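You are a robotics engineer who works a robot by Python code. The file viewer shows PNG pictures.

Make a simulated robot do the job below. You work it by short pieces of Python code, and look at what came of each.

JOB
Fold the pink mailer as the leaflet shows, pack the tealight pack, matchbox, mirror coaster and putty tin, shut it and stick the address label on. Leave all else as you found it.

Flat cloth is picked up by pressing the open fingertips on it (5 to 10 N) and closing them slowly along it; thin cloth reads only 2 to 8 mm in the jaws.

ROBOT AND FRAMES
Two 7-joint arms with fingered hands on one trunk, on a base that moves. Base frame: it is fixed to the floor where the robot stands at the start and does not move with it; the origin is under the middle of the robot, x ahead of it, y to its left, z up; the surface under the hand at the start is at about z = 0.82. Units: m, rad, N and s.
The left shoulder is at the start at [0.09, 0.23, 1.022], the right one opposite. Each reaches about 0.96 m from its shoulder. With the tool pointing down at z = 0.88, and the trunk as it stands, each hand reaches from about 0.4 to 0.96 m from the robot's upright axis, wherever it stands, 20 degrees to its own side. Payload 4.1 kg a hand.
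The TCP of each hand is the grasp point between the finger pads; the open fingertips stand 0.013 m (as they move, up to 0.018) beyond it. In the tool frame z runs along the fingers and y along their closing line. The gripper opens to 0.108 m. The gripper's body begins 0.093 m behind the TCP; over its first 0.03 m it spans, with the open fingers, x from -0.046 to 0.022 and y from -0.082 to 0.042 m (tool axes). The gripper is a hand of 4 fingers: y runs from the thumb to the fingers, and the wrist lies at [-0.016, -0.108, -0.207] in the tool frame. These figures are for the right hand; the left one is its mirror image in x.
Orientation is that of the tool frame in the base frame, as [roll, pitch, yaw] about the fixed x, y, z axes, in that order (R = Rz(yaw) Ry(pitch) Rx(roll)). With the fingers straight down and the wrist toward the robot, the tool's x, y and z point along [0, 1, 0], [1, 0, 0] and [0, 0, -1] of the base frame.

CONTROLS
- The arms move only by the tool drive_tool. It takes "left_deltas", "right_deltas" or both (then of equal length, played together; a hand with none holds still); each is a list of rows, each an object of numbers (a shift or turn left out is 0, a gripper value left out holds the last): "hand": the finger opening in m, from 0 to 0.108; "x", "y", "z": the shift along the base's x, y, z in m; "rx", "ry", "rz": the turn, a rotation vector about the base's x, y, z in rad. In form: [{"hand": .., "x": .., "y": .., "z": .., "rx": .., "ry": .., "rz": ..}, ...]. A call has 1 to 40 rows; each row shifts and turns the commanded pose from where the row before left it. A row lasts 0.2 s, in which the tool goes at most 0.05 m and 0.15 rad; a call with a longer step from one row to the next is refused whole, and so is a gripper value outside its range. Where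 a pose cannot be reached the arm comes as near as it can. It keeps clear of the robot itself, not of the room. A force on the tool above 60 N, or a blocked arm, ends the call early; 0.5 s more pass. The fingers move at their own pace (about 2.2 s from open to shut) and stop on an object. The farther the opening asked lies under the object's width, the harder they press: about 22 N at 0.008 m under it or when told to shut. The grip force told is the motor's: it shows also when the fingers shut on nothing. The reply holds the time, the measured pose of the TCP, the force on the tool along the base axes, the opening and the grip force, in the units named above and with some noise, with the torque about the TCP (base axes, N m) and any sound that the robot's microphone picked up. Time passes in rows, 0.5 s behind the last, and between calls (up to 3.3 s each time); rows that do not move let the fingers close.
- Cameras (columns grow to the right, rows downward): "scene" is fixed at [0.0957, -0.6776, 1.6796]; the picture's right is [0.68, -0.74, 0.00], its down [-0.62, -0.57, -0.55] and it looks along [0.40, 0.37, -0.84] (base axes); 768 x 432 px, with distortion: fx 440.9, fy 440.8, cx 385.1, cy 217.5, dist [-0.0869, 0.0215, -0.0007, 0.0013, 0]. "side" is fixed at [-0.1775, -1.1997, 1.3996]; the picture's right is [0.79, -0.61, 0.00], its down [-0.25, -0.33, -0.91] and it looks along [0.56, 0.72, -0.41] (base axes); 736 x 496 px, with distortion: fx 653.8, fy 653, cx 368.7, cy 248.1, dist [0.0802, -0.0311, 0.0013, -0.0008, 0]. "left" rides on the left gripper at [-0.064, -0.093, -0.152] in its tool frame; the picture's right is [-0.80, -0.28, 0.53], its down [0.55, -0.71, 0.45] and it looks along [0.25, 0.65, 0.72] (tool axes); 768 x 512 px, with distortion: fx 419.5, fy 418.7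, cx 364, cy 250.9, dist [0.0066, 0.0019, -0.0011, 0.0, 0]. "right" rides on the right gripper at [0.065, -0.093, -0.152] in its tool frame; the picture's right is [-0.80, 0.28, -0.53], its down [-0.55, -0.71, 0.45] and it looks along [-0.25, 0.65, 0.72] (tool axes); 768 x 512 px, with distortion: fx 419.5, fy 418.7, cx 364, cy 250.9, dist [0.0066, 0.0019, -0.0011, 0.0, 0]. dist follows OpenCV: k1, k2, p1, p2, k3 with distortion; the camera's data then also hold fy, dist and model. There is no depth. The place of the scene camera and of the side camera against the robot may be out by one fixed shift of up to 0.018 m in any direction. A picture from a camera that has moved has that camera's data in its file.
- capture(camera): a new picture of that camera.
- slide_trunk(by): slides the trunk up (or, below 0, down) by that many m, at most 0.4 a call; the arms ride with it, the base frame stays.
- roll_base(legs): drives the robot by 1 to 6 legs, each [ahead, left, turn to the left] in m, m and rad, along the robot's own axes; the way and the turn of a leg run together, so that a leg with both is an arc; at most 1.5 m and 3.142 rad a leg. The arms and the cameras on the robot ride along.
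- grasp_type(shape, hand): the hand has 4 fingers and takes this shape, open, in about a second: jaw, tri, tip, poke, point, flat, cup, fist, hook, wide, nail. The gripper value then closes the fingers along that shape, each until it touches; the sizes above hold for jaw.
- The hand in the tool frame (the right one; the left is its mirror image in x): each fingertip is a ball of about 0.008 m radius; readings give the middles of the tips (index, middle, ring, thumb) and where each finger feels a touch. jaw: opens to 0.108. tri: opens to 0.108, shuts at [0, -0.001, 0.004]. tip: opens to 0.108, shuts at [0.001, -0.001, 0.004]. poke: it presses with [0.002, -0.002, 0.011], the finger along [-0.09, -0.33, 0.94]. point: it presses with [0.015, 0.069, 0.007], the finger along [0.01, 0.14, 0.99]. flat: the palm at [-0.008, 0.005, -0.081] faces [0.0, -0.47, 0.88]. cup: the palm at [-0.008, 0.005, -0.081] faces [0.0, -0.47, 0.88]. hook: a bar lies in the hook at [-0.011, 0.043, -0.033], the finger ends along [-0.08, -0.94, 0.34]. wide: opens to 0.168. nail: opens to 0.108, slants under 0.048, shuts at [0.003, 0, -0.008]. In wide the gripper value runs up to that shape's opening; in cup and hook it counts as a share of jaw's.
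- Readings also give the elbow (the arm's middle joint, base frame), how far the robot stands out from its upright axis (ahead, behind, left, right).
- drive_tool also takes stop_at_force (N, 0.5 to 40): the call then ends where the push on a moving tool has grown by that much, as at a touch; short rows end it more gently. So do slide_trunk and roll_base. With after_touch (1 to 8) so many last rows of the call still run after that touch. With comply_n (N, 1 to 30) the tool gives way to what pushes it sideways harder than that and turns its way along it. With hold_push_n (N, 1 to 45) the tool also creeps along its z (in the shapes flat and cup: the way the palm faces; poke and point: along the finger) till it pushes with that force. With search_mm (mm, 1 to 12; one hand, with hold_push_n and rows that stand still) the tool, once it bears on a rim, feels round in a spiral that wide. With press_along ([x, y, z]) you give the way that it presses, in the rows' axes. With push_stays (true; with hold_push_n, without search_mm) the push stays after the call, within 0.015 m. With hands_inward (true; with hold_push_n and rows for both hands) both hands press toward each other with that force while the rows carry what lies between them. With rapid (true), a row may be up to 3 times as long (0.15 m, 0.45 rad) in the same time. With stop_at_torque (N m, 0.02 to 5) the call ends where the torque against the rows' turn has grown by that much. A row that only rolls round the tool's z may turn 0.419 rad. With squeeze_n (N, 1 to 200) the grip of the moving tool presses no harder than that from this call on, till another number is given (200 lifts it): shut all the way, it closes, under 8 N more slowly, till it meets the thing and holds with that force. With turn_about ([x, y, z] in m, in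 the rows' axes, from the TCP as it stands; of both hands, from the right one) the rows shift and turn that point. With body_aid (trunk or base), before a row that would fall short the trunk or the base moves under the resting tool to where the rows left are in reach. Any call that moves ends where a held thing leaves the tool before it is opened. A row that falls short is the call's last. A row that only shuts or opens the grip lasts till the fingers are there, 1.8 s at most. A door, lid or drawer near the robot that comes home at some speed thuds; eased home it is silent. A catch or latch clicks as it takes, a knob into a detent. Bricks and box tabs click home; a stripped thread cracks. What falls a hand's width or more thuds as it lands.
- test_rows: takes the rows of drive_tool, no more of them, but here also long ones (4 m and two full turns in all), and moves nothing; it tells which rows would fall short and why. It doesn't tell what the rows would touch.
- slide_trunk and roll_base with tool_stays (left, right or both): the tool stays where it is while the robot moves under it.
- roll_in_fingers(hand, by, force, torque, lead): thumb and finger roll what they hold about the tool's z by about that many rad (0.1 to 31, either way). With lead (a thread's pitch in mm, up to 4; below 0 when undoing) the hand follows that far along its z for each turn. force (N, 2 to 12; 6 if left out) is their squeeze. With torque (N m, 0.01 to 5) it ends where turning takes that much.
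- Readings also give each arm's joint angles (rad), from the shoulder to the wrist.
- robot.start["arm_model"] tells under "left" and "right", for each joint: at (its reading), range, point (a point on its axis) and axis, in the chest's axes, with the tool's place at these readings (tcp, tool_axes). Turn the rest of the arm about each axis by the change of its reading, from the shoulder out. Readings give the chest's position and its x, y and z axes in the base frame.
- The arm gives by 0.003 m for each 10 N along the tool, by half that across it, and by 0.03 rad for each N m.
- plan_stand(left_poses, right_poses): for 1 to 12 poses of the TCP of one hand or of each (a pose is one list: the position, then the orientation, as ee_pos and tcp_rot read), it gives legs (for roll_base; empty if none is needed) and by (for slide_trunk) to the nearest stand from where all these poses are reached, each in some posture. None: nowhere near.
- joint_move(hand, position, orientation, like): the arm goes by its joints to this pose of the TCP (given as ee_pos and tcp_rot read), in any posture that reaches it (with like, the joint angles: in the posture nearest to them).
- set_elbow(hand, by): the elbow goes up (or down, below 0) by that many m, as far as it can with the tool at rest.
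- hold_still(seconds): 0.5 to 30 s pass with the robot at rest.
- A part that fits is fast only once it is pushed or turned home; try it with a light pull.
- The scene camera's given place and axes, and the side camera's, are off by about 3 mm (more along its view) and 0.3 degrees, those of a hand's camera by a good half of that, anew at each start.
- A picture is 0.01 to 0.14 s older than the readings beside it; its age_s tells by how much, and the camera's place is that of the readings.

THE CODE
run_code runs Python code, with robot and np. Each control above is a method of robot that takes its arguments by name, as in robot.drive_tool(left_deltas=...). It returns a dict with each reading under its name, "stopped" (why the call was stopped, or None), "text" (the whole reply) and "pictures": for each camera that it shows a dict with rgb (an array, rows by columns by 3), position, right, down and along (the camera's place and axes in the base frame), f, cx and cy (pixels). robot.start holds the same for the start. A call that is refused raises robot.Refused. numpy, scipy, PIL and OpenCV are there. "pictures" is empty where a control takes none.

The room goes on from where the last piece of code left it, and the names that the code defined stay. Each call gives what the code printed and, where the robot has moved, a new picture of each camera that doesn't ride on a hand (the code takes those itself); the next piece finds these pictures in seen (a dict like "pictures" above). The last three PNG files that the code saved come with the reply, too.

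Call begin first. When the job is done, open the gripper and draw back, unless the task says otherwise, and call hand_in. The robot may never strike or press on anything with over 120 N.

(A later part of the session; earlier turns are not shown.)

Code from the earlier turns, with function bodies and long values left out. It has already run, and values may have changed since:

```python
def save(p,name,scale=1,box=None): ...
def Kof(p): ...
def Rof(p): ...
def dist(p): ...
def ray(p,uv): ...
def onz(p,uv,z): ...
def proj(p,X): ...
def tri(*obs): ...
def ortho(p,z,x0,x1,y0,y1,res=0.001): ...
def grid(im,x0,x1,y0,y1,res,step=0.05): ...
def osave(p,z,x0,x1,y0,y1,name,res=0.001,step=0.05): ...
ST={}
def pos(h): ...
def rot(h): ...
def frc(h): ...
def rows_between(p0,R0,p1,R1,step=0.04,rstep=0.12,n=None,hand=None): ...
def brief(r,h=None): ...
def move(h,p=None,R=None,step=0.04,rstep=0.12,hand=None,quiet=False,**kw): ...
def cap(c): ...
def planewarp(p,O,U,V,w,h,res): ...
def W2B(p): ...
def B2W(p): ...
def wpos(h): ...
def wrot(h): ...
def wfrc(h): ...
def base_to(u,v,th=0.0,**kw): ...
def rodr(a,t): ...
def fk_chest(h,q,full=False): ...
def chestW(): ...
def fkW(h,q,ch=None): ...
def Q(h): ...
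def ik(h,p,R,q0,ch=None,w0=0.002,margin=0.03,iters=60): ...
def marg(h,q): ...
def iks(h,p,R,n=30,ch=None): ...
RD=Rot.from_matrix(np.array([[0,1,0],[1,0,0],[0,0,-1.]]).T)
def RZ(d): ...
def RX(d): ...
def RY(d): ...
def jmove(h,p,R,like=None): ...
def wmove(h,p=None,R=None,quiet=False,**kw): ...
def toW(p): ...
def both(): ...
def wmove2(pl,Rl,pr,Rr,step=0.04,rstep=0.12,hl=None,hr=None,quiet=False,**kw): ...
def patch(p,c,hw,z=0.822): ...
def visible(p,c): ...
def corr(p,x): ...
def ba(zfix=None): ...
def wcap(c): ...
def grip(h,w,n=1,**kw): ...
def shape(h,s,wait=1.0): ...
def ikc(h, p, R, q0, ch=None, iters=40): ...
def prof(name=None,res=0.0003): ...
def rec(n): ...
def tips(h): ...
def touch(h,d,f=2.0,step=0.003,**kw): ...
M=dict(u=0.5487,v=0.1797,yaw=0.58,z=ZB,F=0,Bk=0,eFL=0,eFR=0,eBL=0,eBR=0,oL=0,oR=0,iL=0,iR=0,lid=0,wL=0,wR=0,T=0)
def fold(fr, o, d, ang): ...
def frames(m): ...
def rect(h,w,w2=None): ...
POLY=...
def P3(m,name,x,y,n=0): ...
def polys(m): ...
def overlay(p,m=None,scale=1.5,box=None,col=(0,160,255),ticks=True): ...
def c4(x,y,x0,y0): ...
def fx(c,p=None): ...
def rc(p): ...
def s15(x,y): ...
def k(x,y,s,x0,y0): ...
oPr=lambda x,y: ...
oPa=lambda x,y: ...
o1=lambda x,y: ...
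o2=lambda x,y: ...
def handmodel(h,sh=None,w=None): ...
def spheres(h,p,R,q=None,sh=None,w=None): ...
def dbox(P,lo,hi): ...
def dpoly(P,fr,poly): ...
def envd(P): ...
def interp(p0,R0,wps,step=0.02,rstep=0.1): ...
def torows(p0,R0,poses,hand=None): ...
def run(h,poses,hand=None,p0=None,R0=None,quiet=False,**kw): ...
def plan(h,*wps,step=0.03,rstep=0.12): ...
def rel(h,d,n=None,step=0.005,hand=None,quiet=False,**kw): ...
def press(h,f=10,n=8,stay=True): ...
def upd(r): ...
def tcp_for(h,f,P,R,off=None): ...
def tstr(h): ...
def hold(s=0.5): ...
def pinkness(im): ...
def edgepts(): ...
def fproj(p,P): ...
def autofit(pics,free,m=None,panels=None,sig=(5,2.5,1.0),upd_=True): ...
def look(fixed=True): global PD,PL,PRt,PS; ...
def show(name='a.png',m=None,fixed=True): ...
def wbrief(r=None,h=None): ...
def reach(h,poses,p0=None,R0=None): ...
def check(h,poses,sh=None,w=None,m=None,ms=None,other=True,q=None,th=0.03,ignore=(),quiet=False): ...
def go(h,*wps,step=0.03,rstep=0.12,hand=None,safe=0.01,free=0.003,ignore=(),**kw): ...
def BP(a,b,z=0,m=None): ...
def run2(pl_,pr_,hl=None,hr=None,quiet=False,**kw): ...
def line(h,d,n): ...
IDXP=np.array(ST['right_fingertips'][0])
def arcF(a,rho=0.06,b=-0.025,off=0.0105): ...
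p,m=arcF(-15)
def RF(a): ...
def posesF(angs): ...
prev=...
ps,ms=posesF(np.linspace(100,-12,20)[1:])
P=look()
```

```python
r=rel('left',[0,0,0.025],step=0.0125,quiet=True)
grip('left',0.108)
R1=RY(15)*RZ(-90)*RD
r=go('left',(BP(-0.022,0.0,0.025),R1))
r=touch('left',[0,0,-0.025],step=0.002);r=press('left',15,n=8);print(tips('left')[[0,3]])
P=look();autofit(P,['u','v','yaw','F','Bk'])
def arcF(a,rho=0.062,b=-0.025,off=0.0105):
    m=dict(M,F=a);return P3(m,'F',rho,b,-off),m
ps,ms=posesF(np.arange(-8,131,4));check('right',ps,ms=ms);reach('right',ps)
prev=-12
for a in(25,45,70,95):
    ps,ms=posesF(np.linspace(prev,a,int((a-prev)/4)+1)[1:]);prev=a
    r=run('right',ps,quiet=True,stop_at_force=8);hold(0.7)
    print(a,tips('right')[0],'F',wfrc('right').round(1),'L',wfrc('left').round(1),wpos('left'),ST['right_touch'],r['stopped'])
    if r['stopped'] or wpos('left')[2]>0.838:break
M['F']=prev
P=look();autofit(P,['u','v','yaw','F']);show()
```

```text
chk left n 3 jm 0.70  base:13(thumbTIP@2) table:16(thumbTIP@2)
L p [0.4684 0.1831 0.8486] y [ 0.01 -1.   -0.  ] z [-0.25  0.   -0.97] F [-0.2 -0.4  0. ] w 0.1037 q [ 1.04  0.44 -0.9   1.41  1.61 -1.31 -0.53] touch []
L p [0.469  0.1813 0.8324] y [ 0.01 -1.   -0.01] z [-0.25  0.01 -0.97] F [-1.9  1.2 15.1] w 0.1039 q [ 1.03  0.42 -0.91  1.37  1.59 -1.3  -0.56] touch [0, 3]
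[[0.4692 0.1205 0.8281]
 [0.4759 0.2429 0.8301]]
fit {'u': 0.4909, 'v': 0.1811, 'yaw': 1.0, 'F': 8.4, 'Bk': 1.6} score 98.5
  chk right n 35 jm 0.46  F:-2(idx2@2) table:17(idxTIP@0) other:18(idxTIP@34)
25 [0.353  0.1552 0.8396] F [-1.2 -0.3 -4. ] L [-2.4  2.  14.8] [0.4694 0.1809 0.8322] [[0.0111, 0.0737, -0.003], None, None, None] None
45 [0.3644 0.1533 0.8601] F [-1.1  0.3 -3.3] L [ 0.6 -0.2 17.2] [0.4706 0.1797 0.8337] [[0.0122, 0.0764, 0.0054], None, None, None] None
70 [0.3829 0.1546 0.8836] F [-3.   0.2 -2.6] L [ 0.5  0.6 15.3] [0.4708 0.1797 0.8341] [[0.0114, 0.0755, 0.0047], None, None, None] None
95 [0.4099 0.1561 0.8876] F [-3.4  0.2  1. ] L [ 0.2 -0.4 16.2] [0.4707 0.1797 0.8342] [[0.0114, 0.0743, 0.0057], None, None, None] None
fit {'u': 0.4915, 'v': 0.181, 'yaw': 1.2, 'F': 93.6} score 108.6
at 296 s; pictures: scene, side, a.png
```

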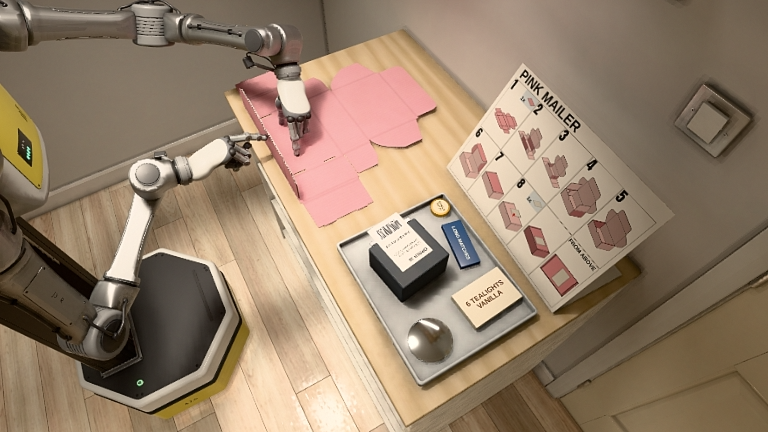

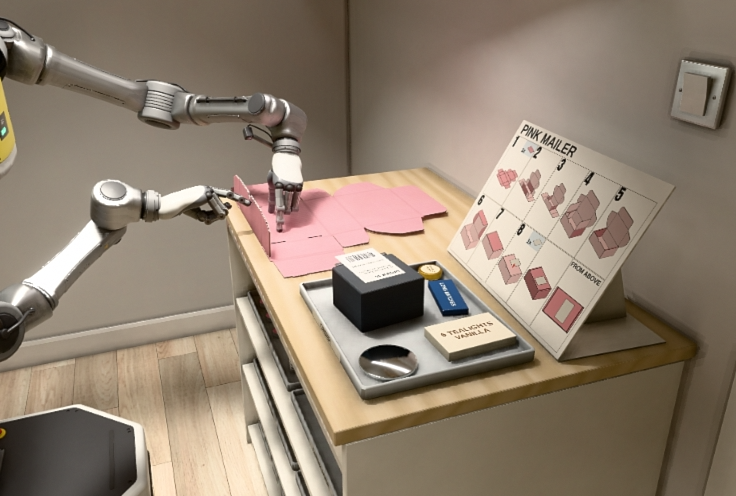

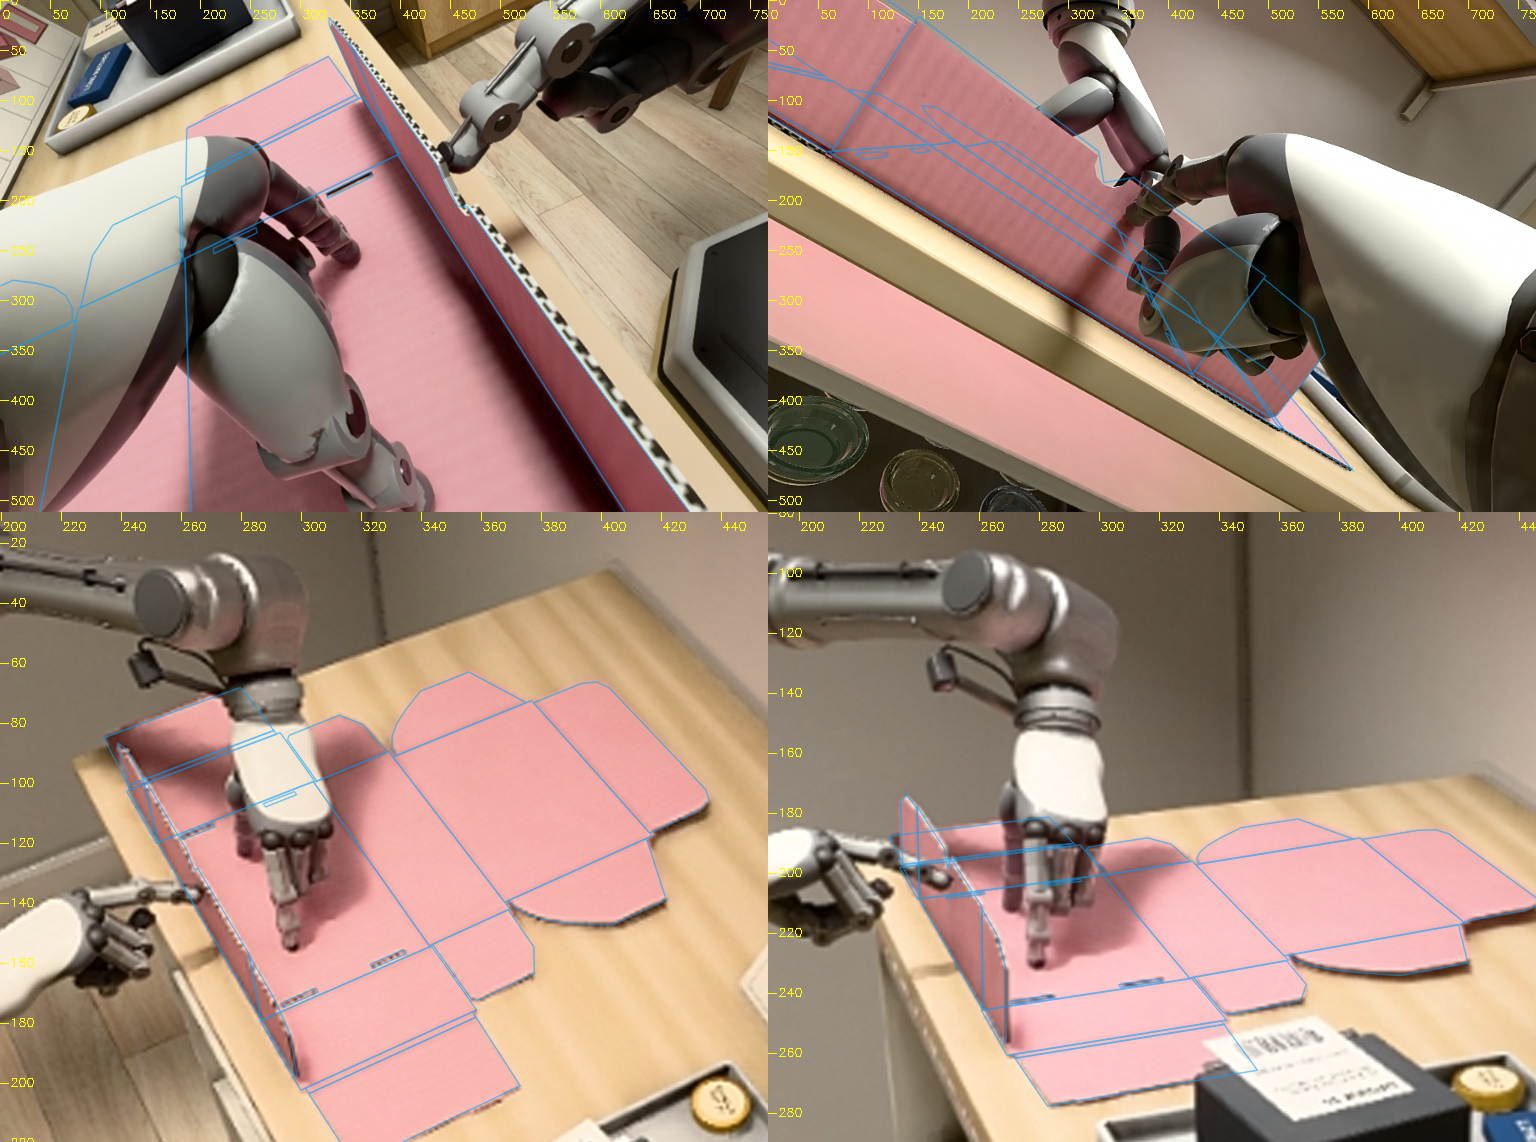

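```python
ps,ms=posesF(np.linspace(95,40,8)[1:]);r=run('right',ps)
M['F']=70
for t in(0,3,10,20):
    if t:hold(t)
    P=look(False);autofit(P,['F'],panels=['F','eFL','eFR'],sig=(10,5,2,1));print(ST['time_s'],wfrc('right'),ST['right_touch'])
P=look();autofit(P,['Bk']);show()
```

```text
R p [0.3219 0.1382 0.8001] y [ 0.59 -0.    0.8 ] z [ 0.8  -0.   -0.59] F [0.1 0.  0.9] w 0.0 q [-0.16  0.32 -0.88  1.85 -1.56 -0.88  1.67] touch []
fit {'F': 67.6} score 15.2
299.4 [0.0952 0.0305 0.9   ] None
fit {'F': 67.5} score 15.0
303.0 [ 0.0268 -0.4114  0.3   ] None
fit {'F': 67.6} score 15.4
313.6 [-0.4799 -0.4687 -0.3   ] None
fit {'F': 67.5} score 15.1
334.1 [-0.1183  0.6971  0.4   ] None
fit {'Bk': 1.6} score 98.0
at 335 s; pictures: scene, side, a.png
```

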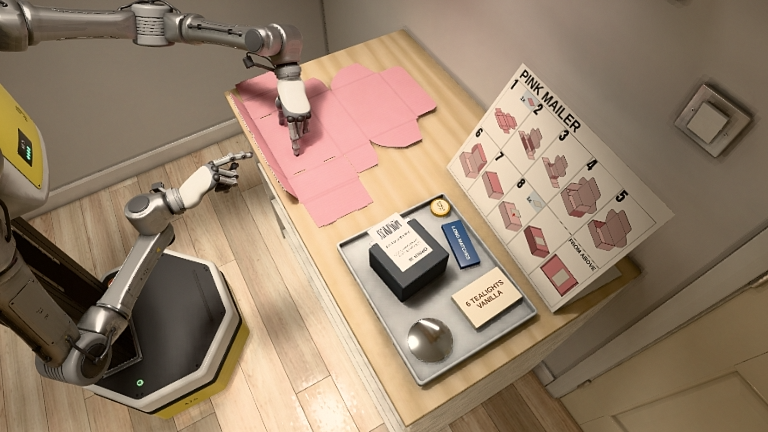

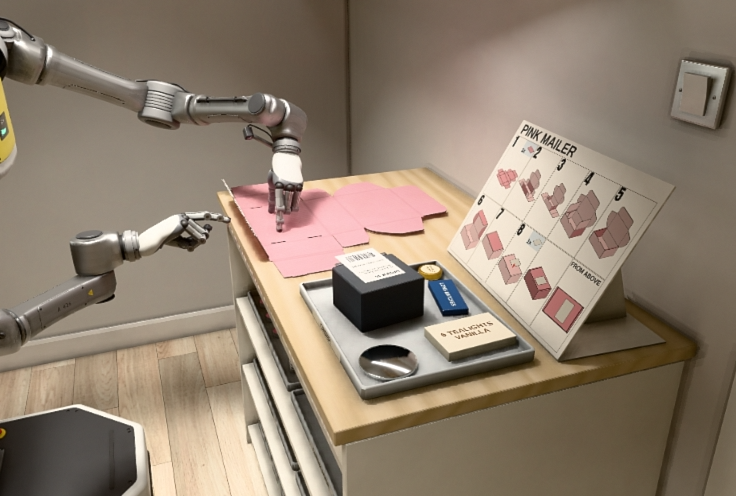

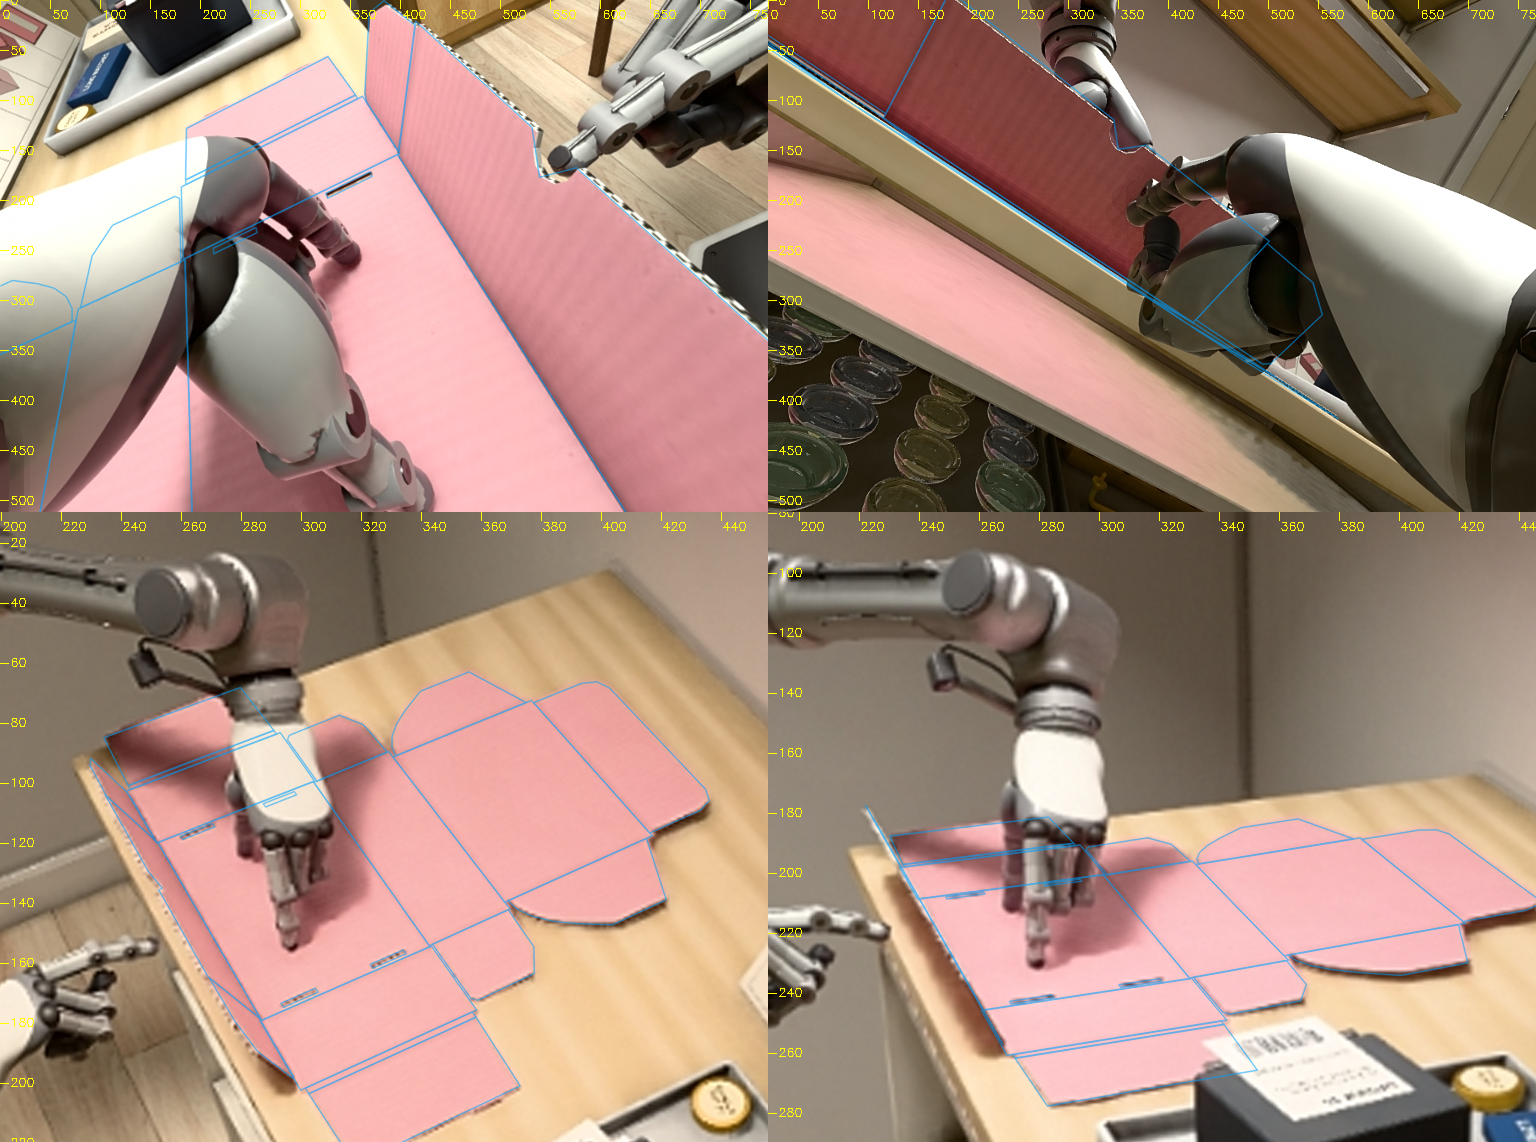

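```python
def arcF(a,rho=0.060,b=-0.028,off=0.0105):
    m=dict(M,F=a);return P3(m,'F',rho,b,-off),m
def RF(a): return RY(-(65-25*np.clip(a,0,120)/90))*RD
ps,ms=posesF(np.linspace(45,118,19));check('right',ps,ms=ms)
r=run('right',ps,stop_at_force=8);hold(1);print(wfrc('right'))
M['F']=116;P=look(False);autofit(P,['F'],panels=['F','eFL','eFR'],sig=(10,5,2,1));show('b.png',fixed=False)
ps,ms=posesF(np.linspace(118,60,10)[1:]);r=run('right',ps)
M['F']=88;P=look();autofit(P,['F'],panels=['F','eFL','eFR'],sig=(10,5,2,1));autofit(P,['u','v','yaw','F']);show()
```

```text
chk right n 19 jm 0.42  F:-1(idxTIP@7) other:26(idxTIP@18)
R p [0.3766 0.1368 0.8452] y [0.84 0.01 0.54] z [ 0.54  0.   -0.84] F [-4.4  0.4  0.6] w 0.0 q [ 0.04  0.21 -0.84  2.1  -0.76 -1.17  0.93] touch [0]
[-3.5735  0.0105  0.4   ]
fit {'F': 114.2} score 32.6
R p [0.3316 0.1358 0.8195] y [ 0.67 -0.    0.75] z [ 0.75 -0.   -0.67] F [-0.5 -0.8  0.2] w 0.1035 q [-0.13  0.3  -0.89  1.96 -1.33 -0.91  1.43] touch []
fit {'F': 84.0} score 20.6
fit {'u': 0.4909, 'v': 0.1812, 'yaw': 1.2, 'F': 84.6} score 102.2
at 346 s; pictures: scene, side, b.png, a.png
```

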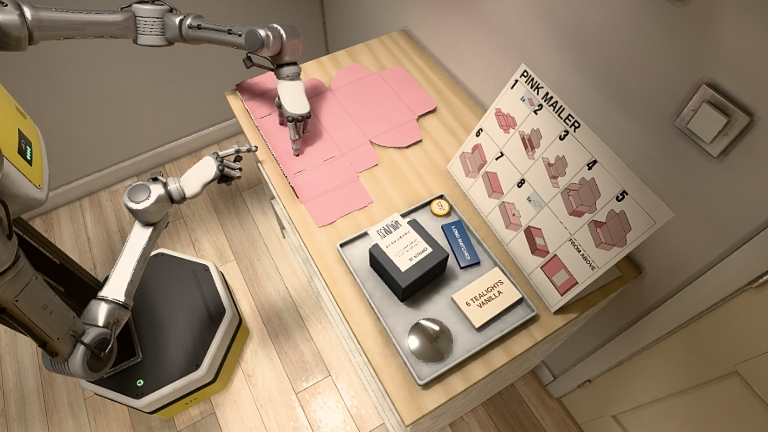

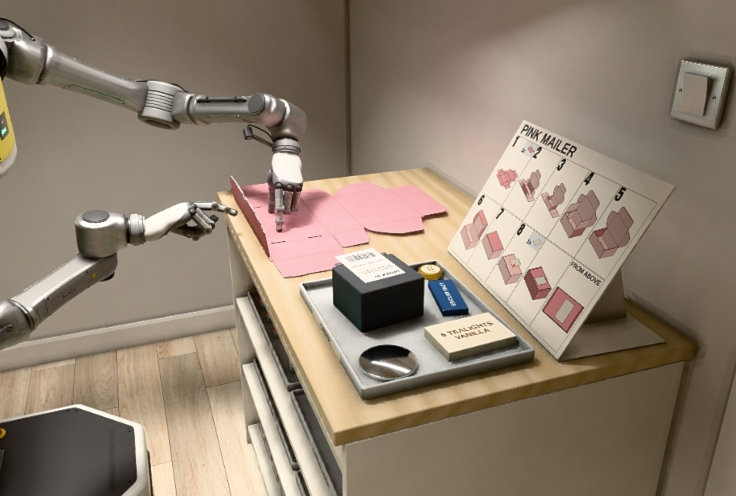

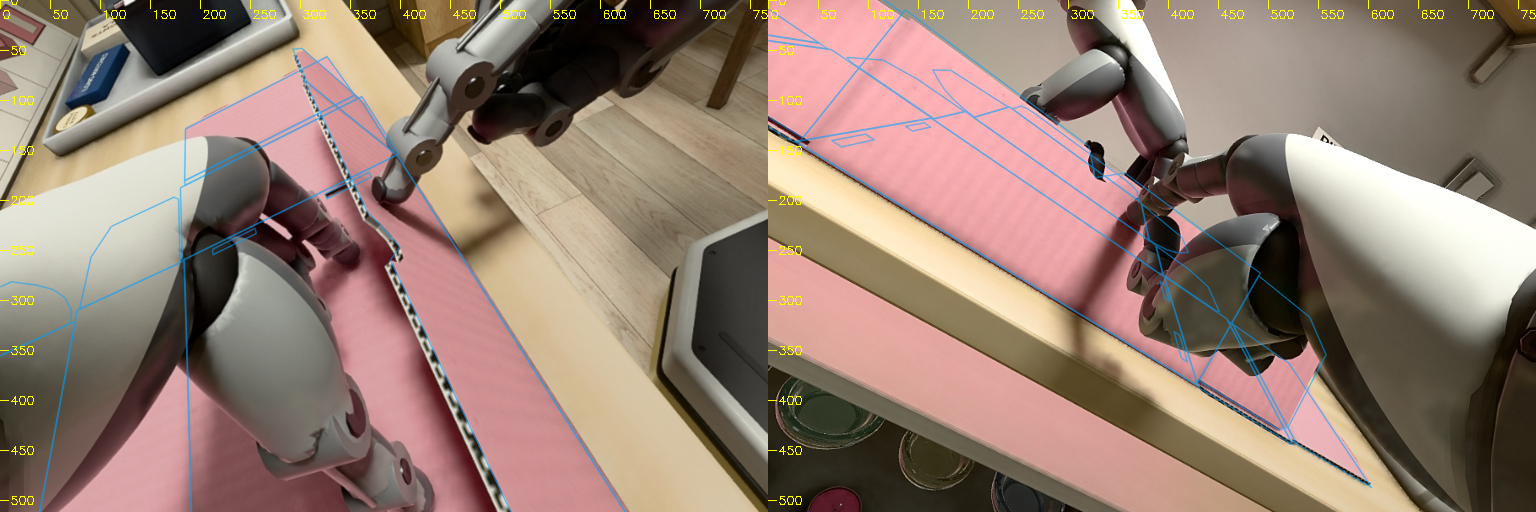

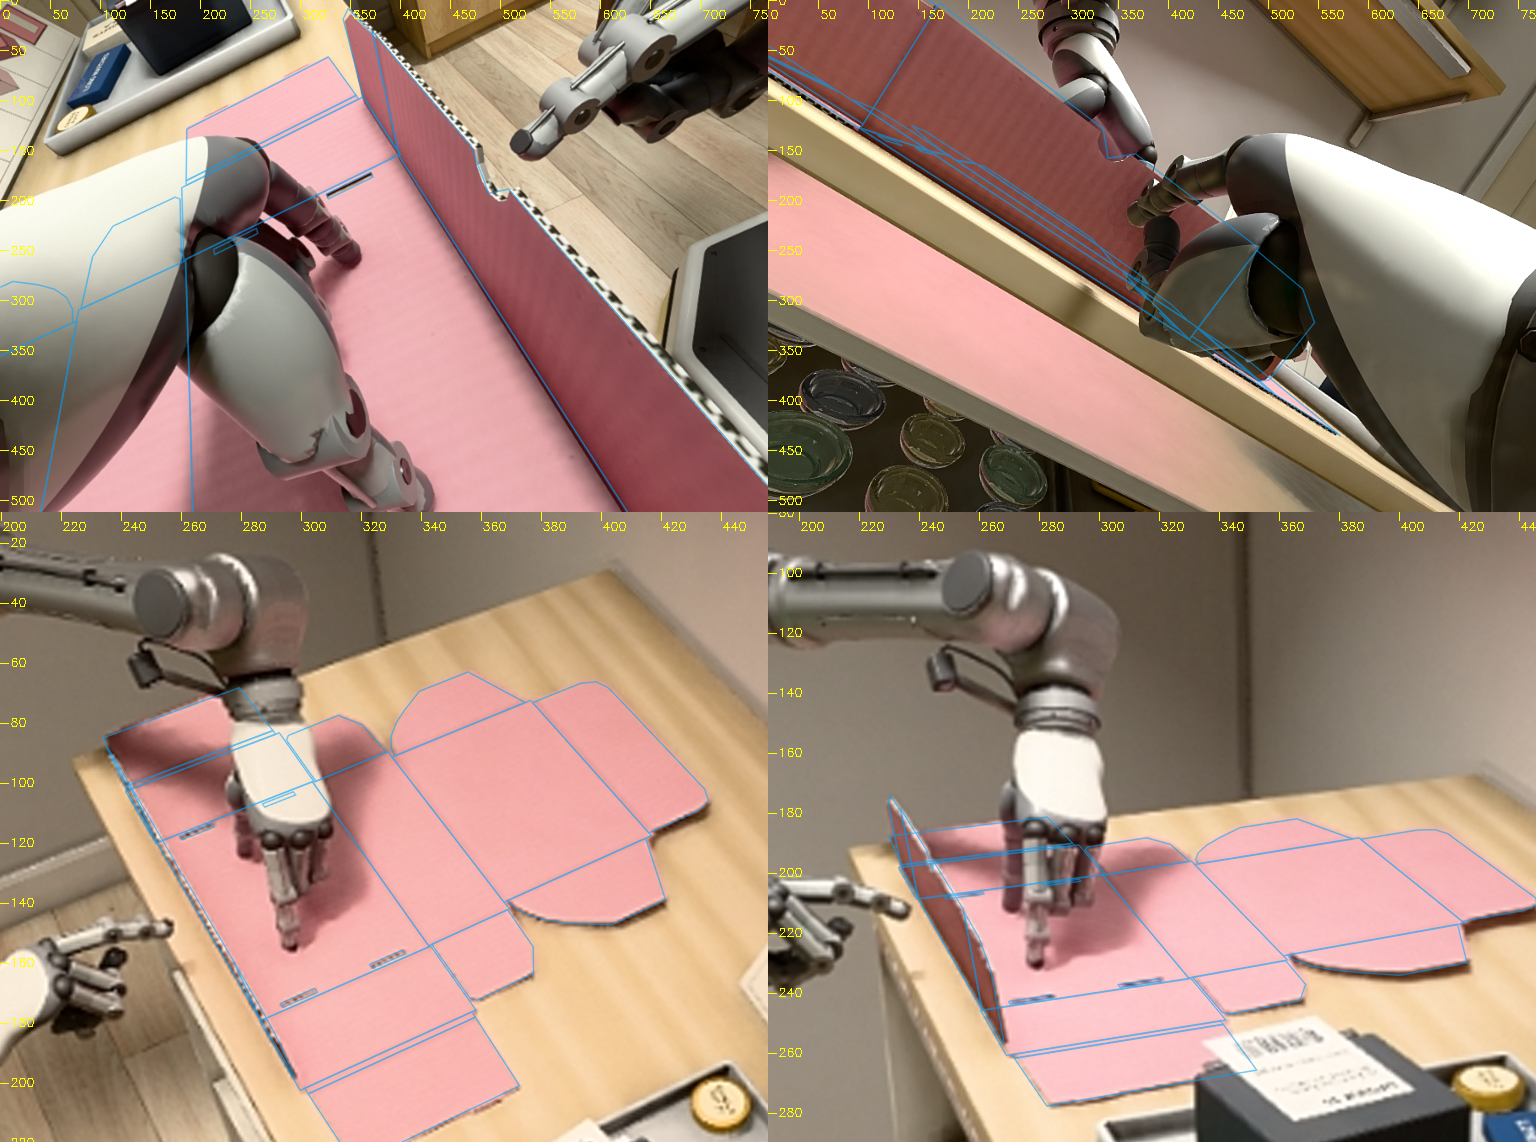

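```python
ps,ms=posesF(np.linspace(65,125,15));check('right',ps,ms=ms)
r=run('right',ps,stop_at_force=8);hold(1);print(wfrc('right'))
M['F']=121;P=look(False);autofit(P,['F'],panels=['F','eFL','eFR'],sig=(5,2,1))
ps,ms=posesF(np.linspace(125,60,10)[1:]);r=run('right',ps)
M['F']=88;P=look();autofit(P,['F'],panels=['F','eFL','eFR'],sig=(10,5,2,1));autofit(P,['u','v','yaw','F'])
```

```text
chk right n 15 jm 0.42  F:-1(idxTIP@2) other:21(idxTIP@14)
R p [0.3837 0.1386 0.8445] y [ 0.85 -0.    0.53] z [ 0.53  0.   -0.85] F [-3.8 -0.8  0.1] w 0.0 q [ 0.08  0.24 -0.86  2.08 -0.74 -1.21  0.97] touch [0]
[-2.8764  0.1288 -0.8   ]
fit {'F': 120.0} score 17.4
R p [0.331  0.1355 0.8194] y [ 0.67 -0.    0.74] z [ 0.74 -0.   -0.67] F [-0.3  0.5  0.3] w 0.0 q [-0.1   0.33 -0.93  1.96 -1.31 -0.96  1.44] touch []
fit {'F': 90.6} score 26.5
fit {'u': 0.4903, 'v': 0.1808, 'yaw': 1.1, 'F': 91.0} score 97.7
at 356 s; pictures: scene, side
```

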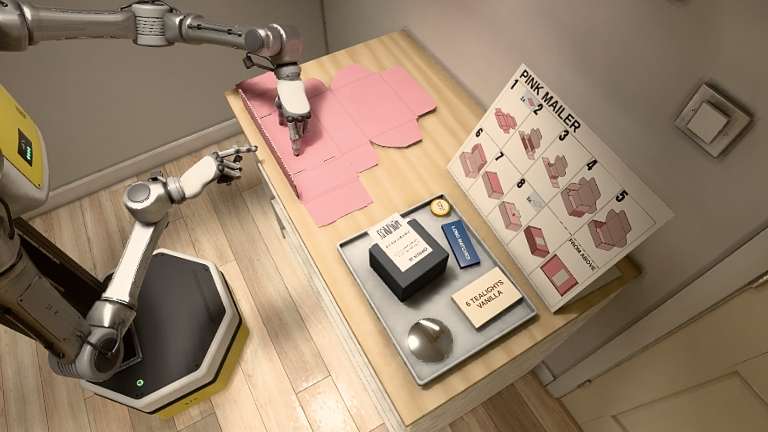

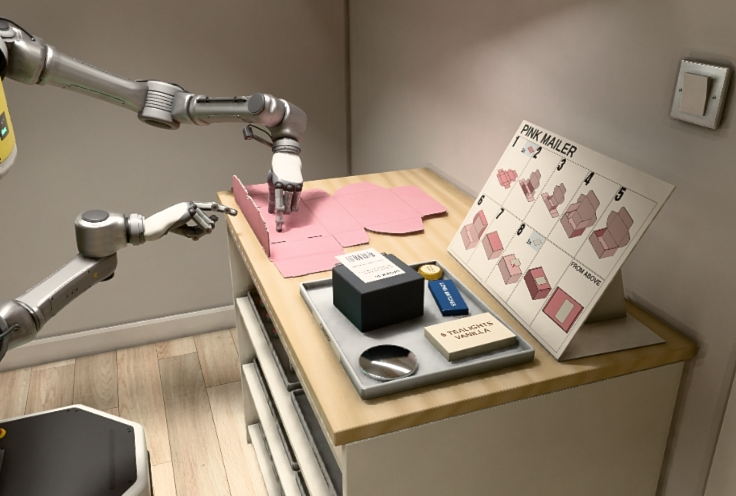

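```python
def dpoly(P,fr,poly):
    O,X,Y,N=fr;L=(P-O)@np.array([X,Y,N]).T;c=np.array(poly,float);d=np.roll(c,-1,0)-c
    w=L[:,None,:2]-c[None];t=np.clip((w*d).sum(2)/(d*d).sum(1),0,1)
    d2=np.linalg.norm(w-t[...,None]*d,axis=2).min(1)
    y=L[:,1:2];y1=c[:,1][None];y2=y1+d[:,1][None]
    with np.errstate(divide='ignore',invalid='ignore'):
        ins=((((y1>y)!=(y2>y))&(L[:,0:1]<c[:,0][None]+(y-y1)*d[:,0][None]/d[:,1][None])).sum(1)%2)==1
    d2[ins]=0
    return np.hypot(d2,np.maximum(0,np.abs(L[:,2]+0.0013)-0.0013))
_HC={}
def hsph(h,sh,w):
    key=(h,sh,round(w,3))
    if key not in _HC:
        S,N=handmodel(h,sh,w);wr=np.array([[-0.016 if h=='right' else 0.016,-0.108,-0.207,0.055],[-0.016 if h=='right' else 0.016,-0.141,-0.251,0.058]])
        _HC[key]=(np.vstack([S,wr]),list(N)+['wrist']*2)
    return _HC[key]
def clear(h,p,R,sh,w,ms,panels=None,skip=(),env=()):
    S,N=hsph(h,sh,w);P=p+S[:,:3]@R.as_matrix().T;r=S[:,3];ok=np.array([not any(n.startswith(s) for s in skip) for n in N]);best=(9,'','')
    for m in ms:
        fr=frames(m)
        for k_ in (panels or POLY):
            d=np.where(ok,dpoly(P,fr[k_],POLY[k_])-r,9);j=d.argmin()
            if d[j]<best[0]:best=(d[j],k_,N[j])
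    if env:
        E=envd(P)
        for k_ in env:
            d=np.where(ok,E[k_]-r,9);j=d.argmin()
            if d[j]<best[0]:best=(d[j],k_,N[j])
    return best
mt=dict(M,Bk=122,lid=3);res_=[]
for yaw in(45,60,75,90):
  for lean in(0,10,20,30):
    for a in(-0.03,-0.02,-0.01,0,0.01):
      for b in(-0.09,-0.06,-0.03,0):
        R=RZ(yaw)*RX(-lean)*RD if False else RZ(yaw-90)*RY(-lean)*RZ(90)*RD
        c=clear('right',BP(a,b,0.009),R,'tip',0.108,[mt],['F','Bk','lid','T','wR','eBR','eFR'])
        res_.append((round(c[0]*1e3,1),yaw,lean,a,b,c[1],c[2]))
res_.sort(reverse=True)
for b in(-0.09,-0.06,-0.03,0): print([x for x in res_ if x[4]==b][:4])
```

```text
[(np.float64(-1.2), 90, 30, -0.01, -0.09, 'eFR', 'thumb0'), (np.float64(-1.8), 75, 30, 0, -0.09, 'F', 'thumb0'), (np.float64(-2.1), 75, 20, -0.02, -0.09, 'eFR', 'thumb0'), (np.float64(-3.1), 90, 30, 0, -0.09, 'wR', 'flange')]
[(np.float64(-1.8), 75, 30, 0, -0.06, 'F', 'thumb0'), (np.float64(-2.8), 90, 30, -0.01, -0.06, 'F', 'thumb0'), (np.float64(-3.1), 75, 20, -0.02, -0.06, 'T', 'flange'), (np.float64(-5.4), 60, 30, 0, -0.06, 'F', 'thumb0')]
[(np.float64(-4.8), 90, 30, -0.01, -0.03, 'T', 'wrist'), (np.float64(-5.2), 75, 30, 0, -0.03, 'T', 'wrist'), (np.float64(-5.4), 60, 30, 0, -0.03, 'F', 'thumb0'), (np.float64(-8.9), 75, 30, -0.01, -0.03, 'F', 'thumb0')]
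[(np.float64(-4.9), 60, 30, 0, 0, 'F', 'thumb0'), (np.float64(-5.6), 75, 30, 0, 0, 'T', 'wrist'), (np.float64(-8.9), 75, 30, -0.01, 0, 'F', 'thumb0'), (np.float64(-9.5), 90, 30, -0.02, 0, 'F', 'thumb0')]
at 356 s; pictures: none, as the robot has not moved
```

```python
for sh,tip,pits in(('poke',np.array([0.002,0,0.003]),(25,32,38)),('point',np.array([0.0155,0.068,0.0007]),(5,12))):
    res_=[]
    for yaw in(75,90):
      for lean in(0,10,20,30):
        for pit in pits:
          for a in(-0.03,-0.02,-0.01,0,0.01):
            for b in(-0.06,-0.03,0):
              R=RZ(yaw-90)*RY(-lean)*RZ(90)*RY(-pit)*RD
              c=clear('right',BP(a,b,0.008)-R.apply(tip),R,sh,0,[mt],['F','Bk','lid','T','wR','eBR','eFR','base','oR'],skip=('idxTIP','idx2'))
              res_.append((float(round(c[0]*1e3,1)),yaw,lean,pit,a,b,c[1],c[2]))
    res_.sort(reverse=True)
    for b in(-0.06,-0.03,0): print(sh,[x for x in res_ if x[5]==b][:4])
```

```text
poke [(5.1, 90, 30, 32, 0, -0.06, 'base', 'thumb2'), (3.1, 90, 10, 38, -0.03, -0.06, 'lid', 'palm'), (2.9, 90, 20, 38, -0.02, -0.06, 'base', 'thumb2'), (2.9, 90, 20, 32, -0.02, -0.06, 'eFR', 'thumb0')]
poke [(2.9, 90, 20, 38, -0.02, -0.03, 'base', 'thumb2'), (1.0, 90, 30, 38, -0.01, -0.03, 'F', 'palm'), (0.4, 90, 30, 32, -0.01, -0.03, 'F', 'palm'), (-1.1, 90, 30, 32, 0, -0.03, 'wR', 'flange')]
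poke [(-2.1, 90, 30, 38, -0.01, 0, 'eFR', 'cam'), (-2.2, 75, 20, 32, 0, 0, 'lid', 'palm'), (-2.4, 75, 30, 25, 0.01, 0, 'F', 'thumb0'), (-2.5, 90, 20, 38, -0.02, 0, 'wR', 'flange')]
point [(5.5, 90, 30, 12, -0.02, -0.06, 'eFR', 'thumb0'), (2.8, 90, 20, 12, -0.03, -0.06, 'wR', 'palm'), (2.7, 90, 30, 5, -0.02, -0.06, 'eFR', 'thumb0'), (1.6, 90, 30, 12, -0.01, -0.06, 'wR', 'palm')]
point [(0.9, 90, 30, 5, -0.02, -0.03, 'eFR', 'thumb0'), (0.2, 90, 30, 12, -0.02, -0.03, 'eFR', 'thumb0'), (-1.1, 75, 30, 12, 0.01, -0.03, 'eFR', 'thumb0'), (-1.4, 75, 20, 5, -0.01, -0.03, 'lid', 'palm')]
point [(-0.5, 90, 30, 5, -0.02, 0, 'F', 'thumb0'), (-2.5, 75, 30, 12, 0.01, 0, 'F', 'thumb0'), (-2.9, 90, 30, 12, -0.02, 0, 'wR', 'flange'), (-3.0, 75, 20, 5, -0.01, 0, 'wR', 'flange')]
at 356 s; pictures: none, as the robot has not moved
```

```python
r=rel('left',[0.005,0,0.10],step=0.025,quiet=True)
r=go('left',([0.50,0.45,1.05],RZ(-75)*RD))
r=go('right',([0.30,0.13,0.93],RY(-30)*RD))
shape('right','jaw',0);grip('right',0.04);hold(0.5)
P=look();autofit(P,['u','v','yaw','F','Bk'])
R1=RZ(M['yaw'])*RY(-3)*RD
g=P3(M,'F',0.060,-0.032,-0.0013)
r=go('right',(g+[0,0,0.05],R1),(g,R1))
r=grip('right',0.0,squeeze_n=10);hold(0.5);wbrief(r,'right');print(ST['right_finger_force'],ST['right_fingertips'])
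P=look();autofit(P,['u','v','yaw','F','Bk']);show()
```

```text
chk left n 10 jm 0.58  
L p [0.4981 0.4489 1.0483] y [ 0.25 -0.97  0.  ] z [-0.01 -0.01 -1.  ] F [ 0.  -0.1  0.1] w 0.1013 q [ 1.    1.04 -0.57  1.75  1.76 -1.41 -0.47] touch []
  chk right n 4 jm 0.08  
R p [0.2995 0.1312 0.9294] y [0.87 0.   0.5 ] z [ 0.5  -0.   -0.87] F [0.  0.5 0.5] w 0.0 q [ 0.06  0.17 -0.97  2.44 -0.79 -1.54  0.72] touch []
fit {'u': 0.4913, 'v': 0.1807, 'yaw': 1.1, 'F': 95.3, 'Bk': -0.1} score 143.3
  chk right n 7 jm 0.07  F:16(idx1@6)
R p [0.4192 0.1473 0.8845] y [1.   0.01 0.05] z [ 0.05  0.   -1.  ] F [-0.6  0.  -0.1] w 0.0401 q [ 0.47  0.15 -0.66  2.09 -0.08 -1.84  0.77] touch []
R p [0.4189 0.1473 0.8846] y [1.   0.01 0.05] z [ 0.05  0.   -1.  ] F [ 0.4  0.2 -0.8] w 0.0 q [ 0.46  0.15 -0.66  2.1  -0.08 -1.84  0.77] touch [0, 1, 2, 3]
9.8 [[0.0092, 0.0031, 0.0039], [-0.0099, 0.0038, 0.0029], [-0.0277, 0.0043, 0.0014], [0.0011, -0.0108, 0.0024]]
fit {'u': 0.4913, 'v': 0.1808, 'yaw': 1.2, 'F': 93.2, 'Bk': 0.2} score 148.8
at 376 s; pictures: scene, side, a.png
```

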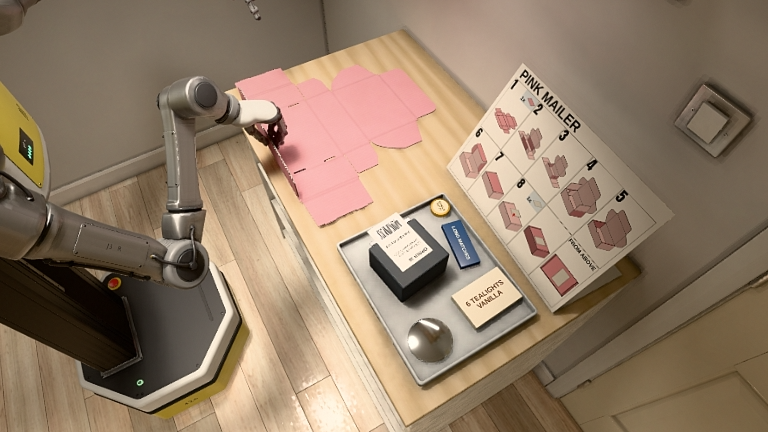

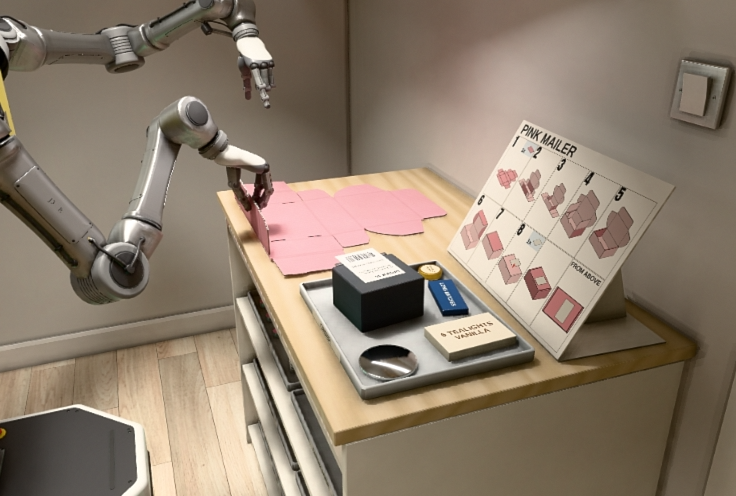

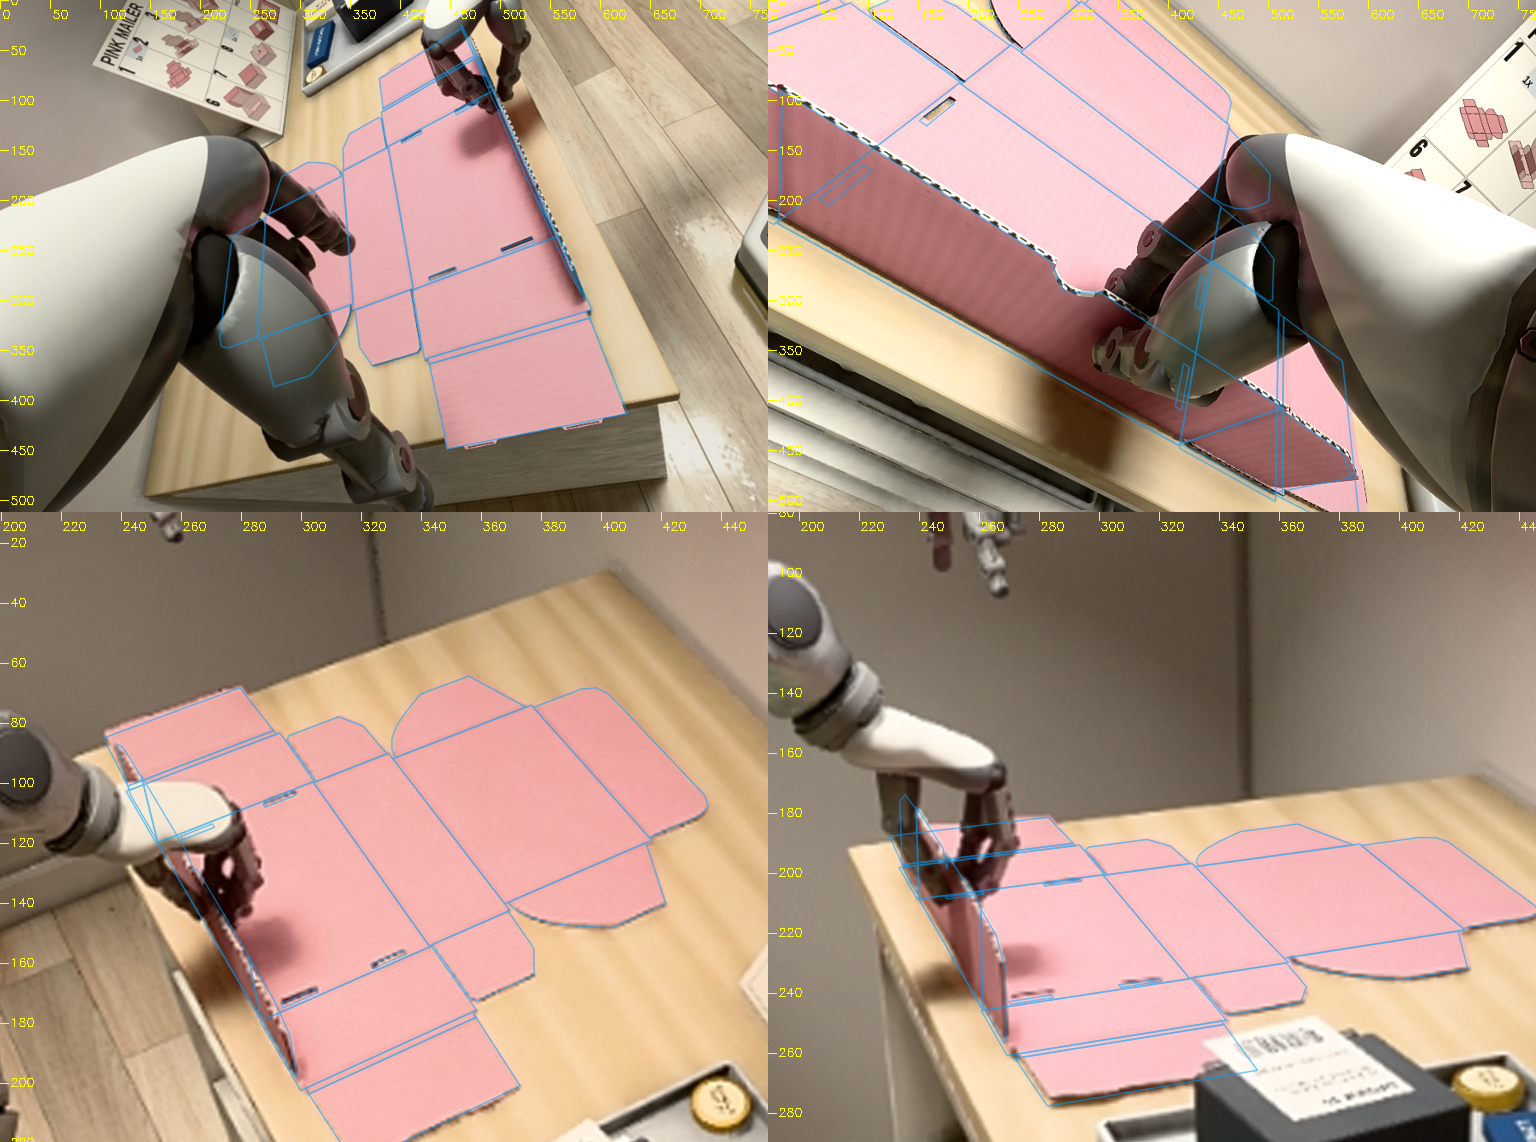

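```python
ps=plan('right',(wpos('right')+[0.02,0.13,0.0],RZ(-1.0)*wrot('right')),step=0.006);reach('right',ps)
r=run('right',ps,stop_at_force=8)
M['u']+=0.02;M['v']+=0.13;M['yaw']=0
grip('right',0.04);hold(0.5)
r=rel('right',[0,0,0.05],step=0.025)
P=look();autofit(P,['u','v','yaw','F'],sig=(10,5,2.5,1));show()
```

```text
R p [0.4389 0.2775 0.8852] y [1.   0.   0.05] z [ 0.05  0.   -1.  ] F [ 0.6 -0.1 -0.4] w 0.0 q [ 0.86  0.22 -1.07  1.87  0.19 -1.8   1.34] touch [0, 1, 2, 3]
R p [0.4405 0.2774 0.933 ] y [ 1.   -0.    0.05] z [ 0.05  0.   -1.  ] F [-0.7 -0.2 -0.2] w 0.0389 q [ 0.96  0.24 -1.04  1.93  0.3  -1.89  1.38] touch []
fit {'u': 0.5163, 'v': 0.299, 'yaw': -6.6, 'F': 93.3} score 132.2
at 387 s; pictures: scene, side, a.png
```

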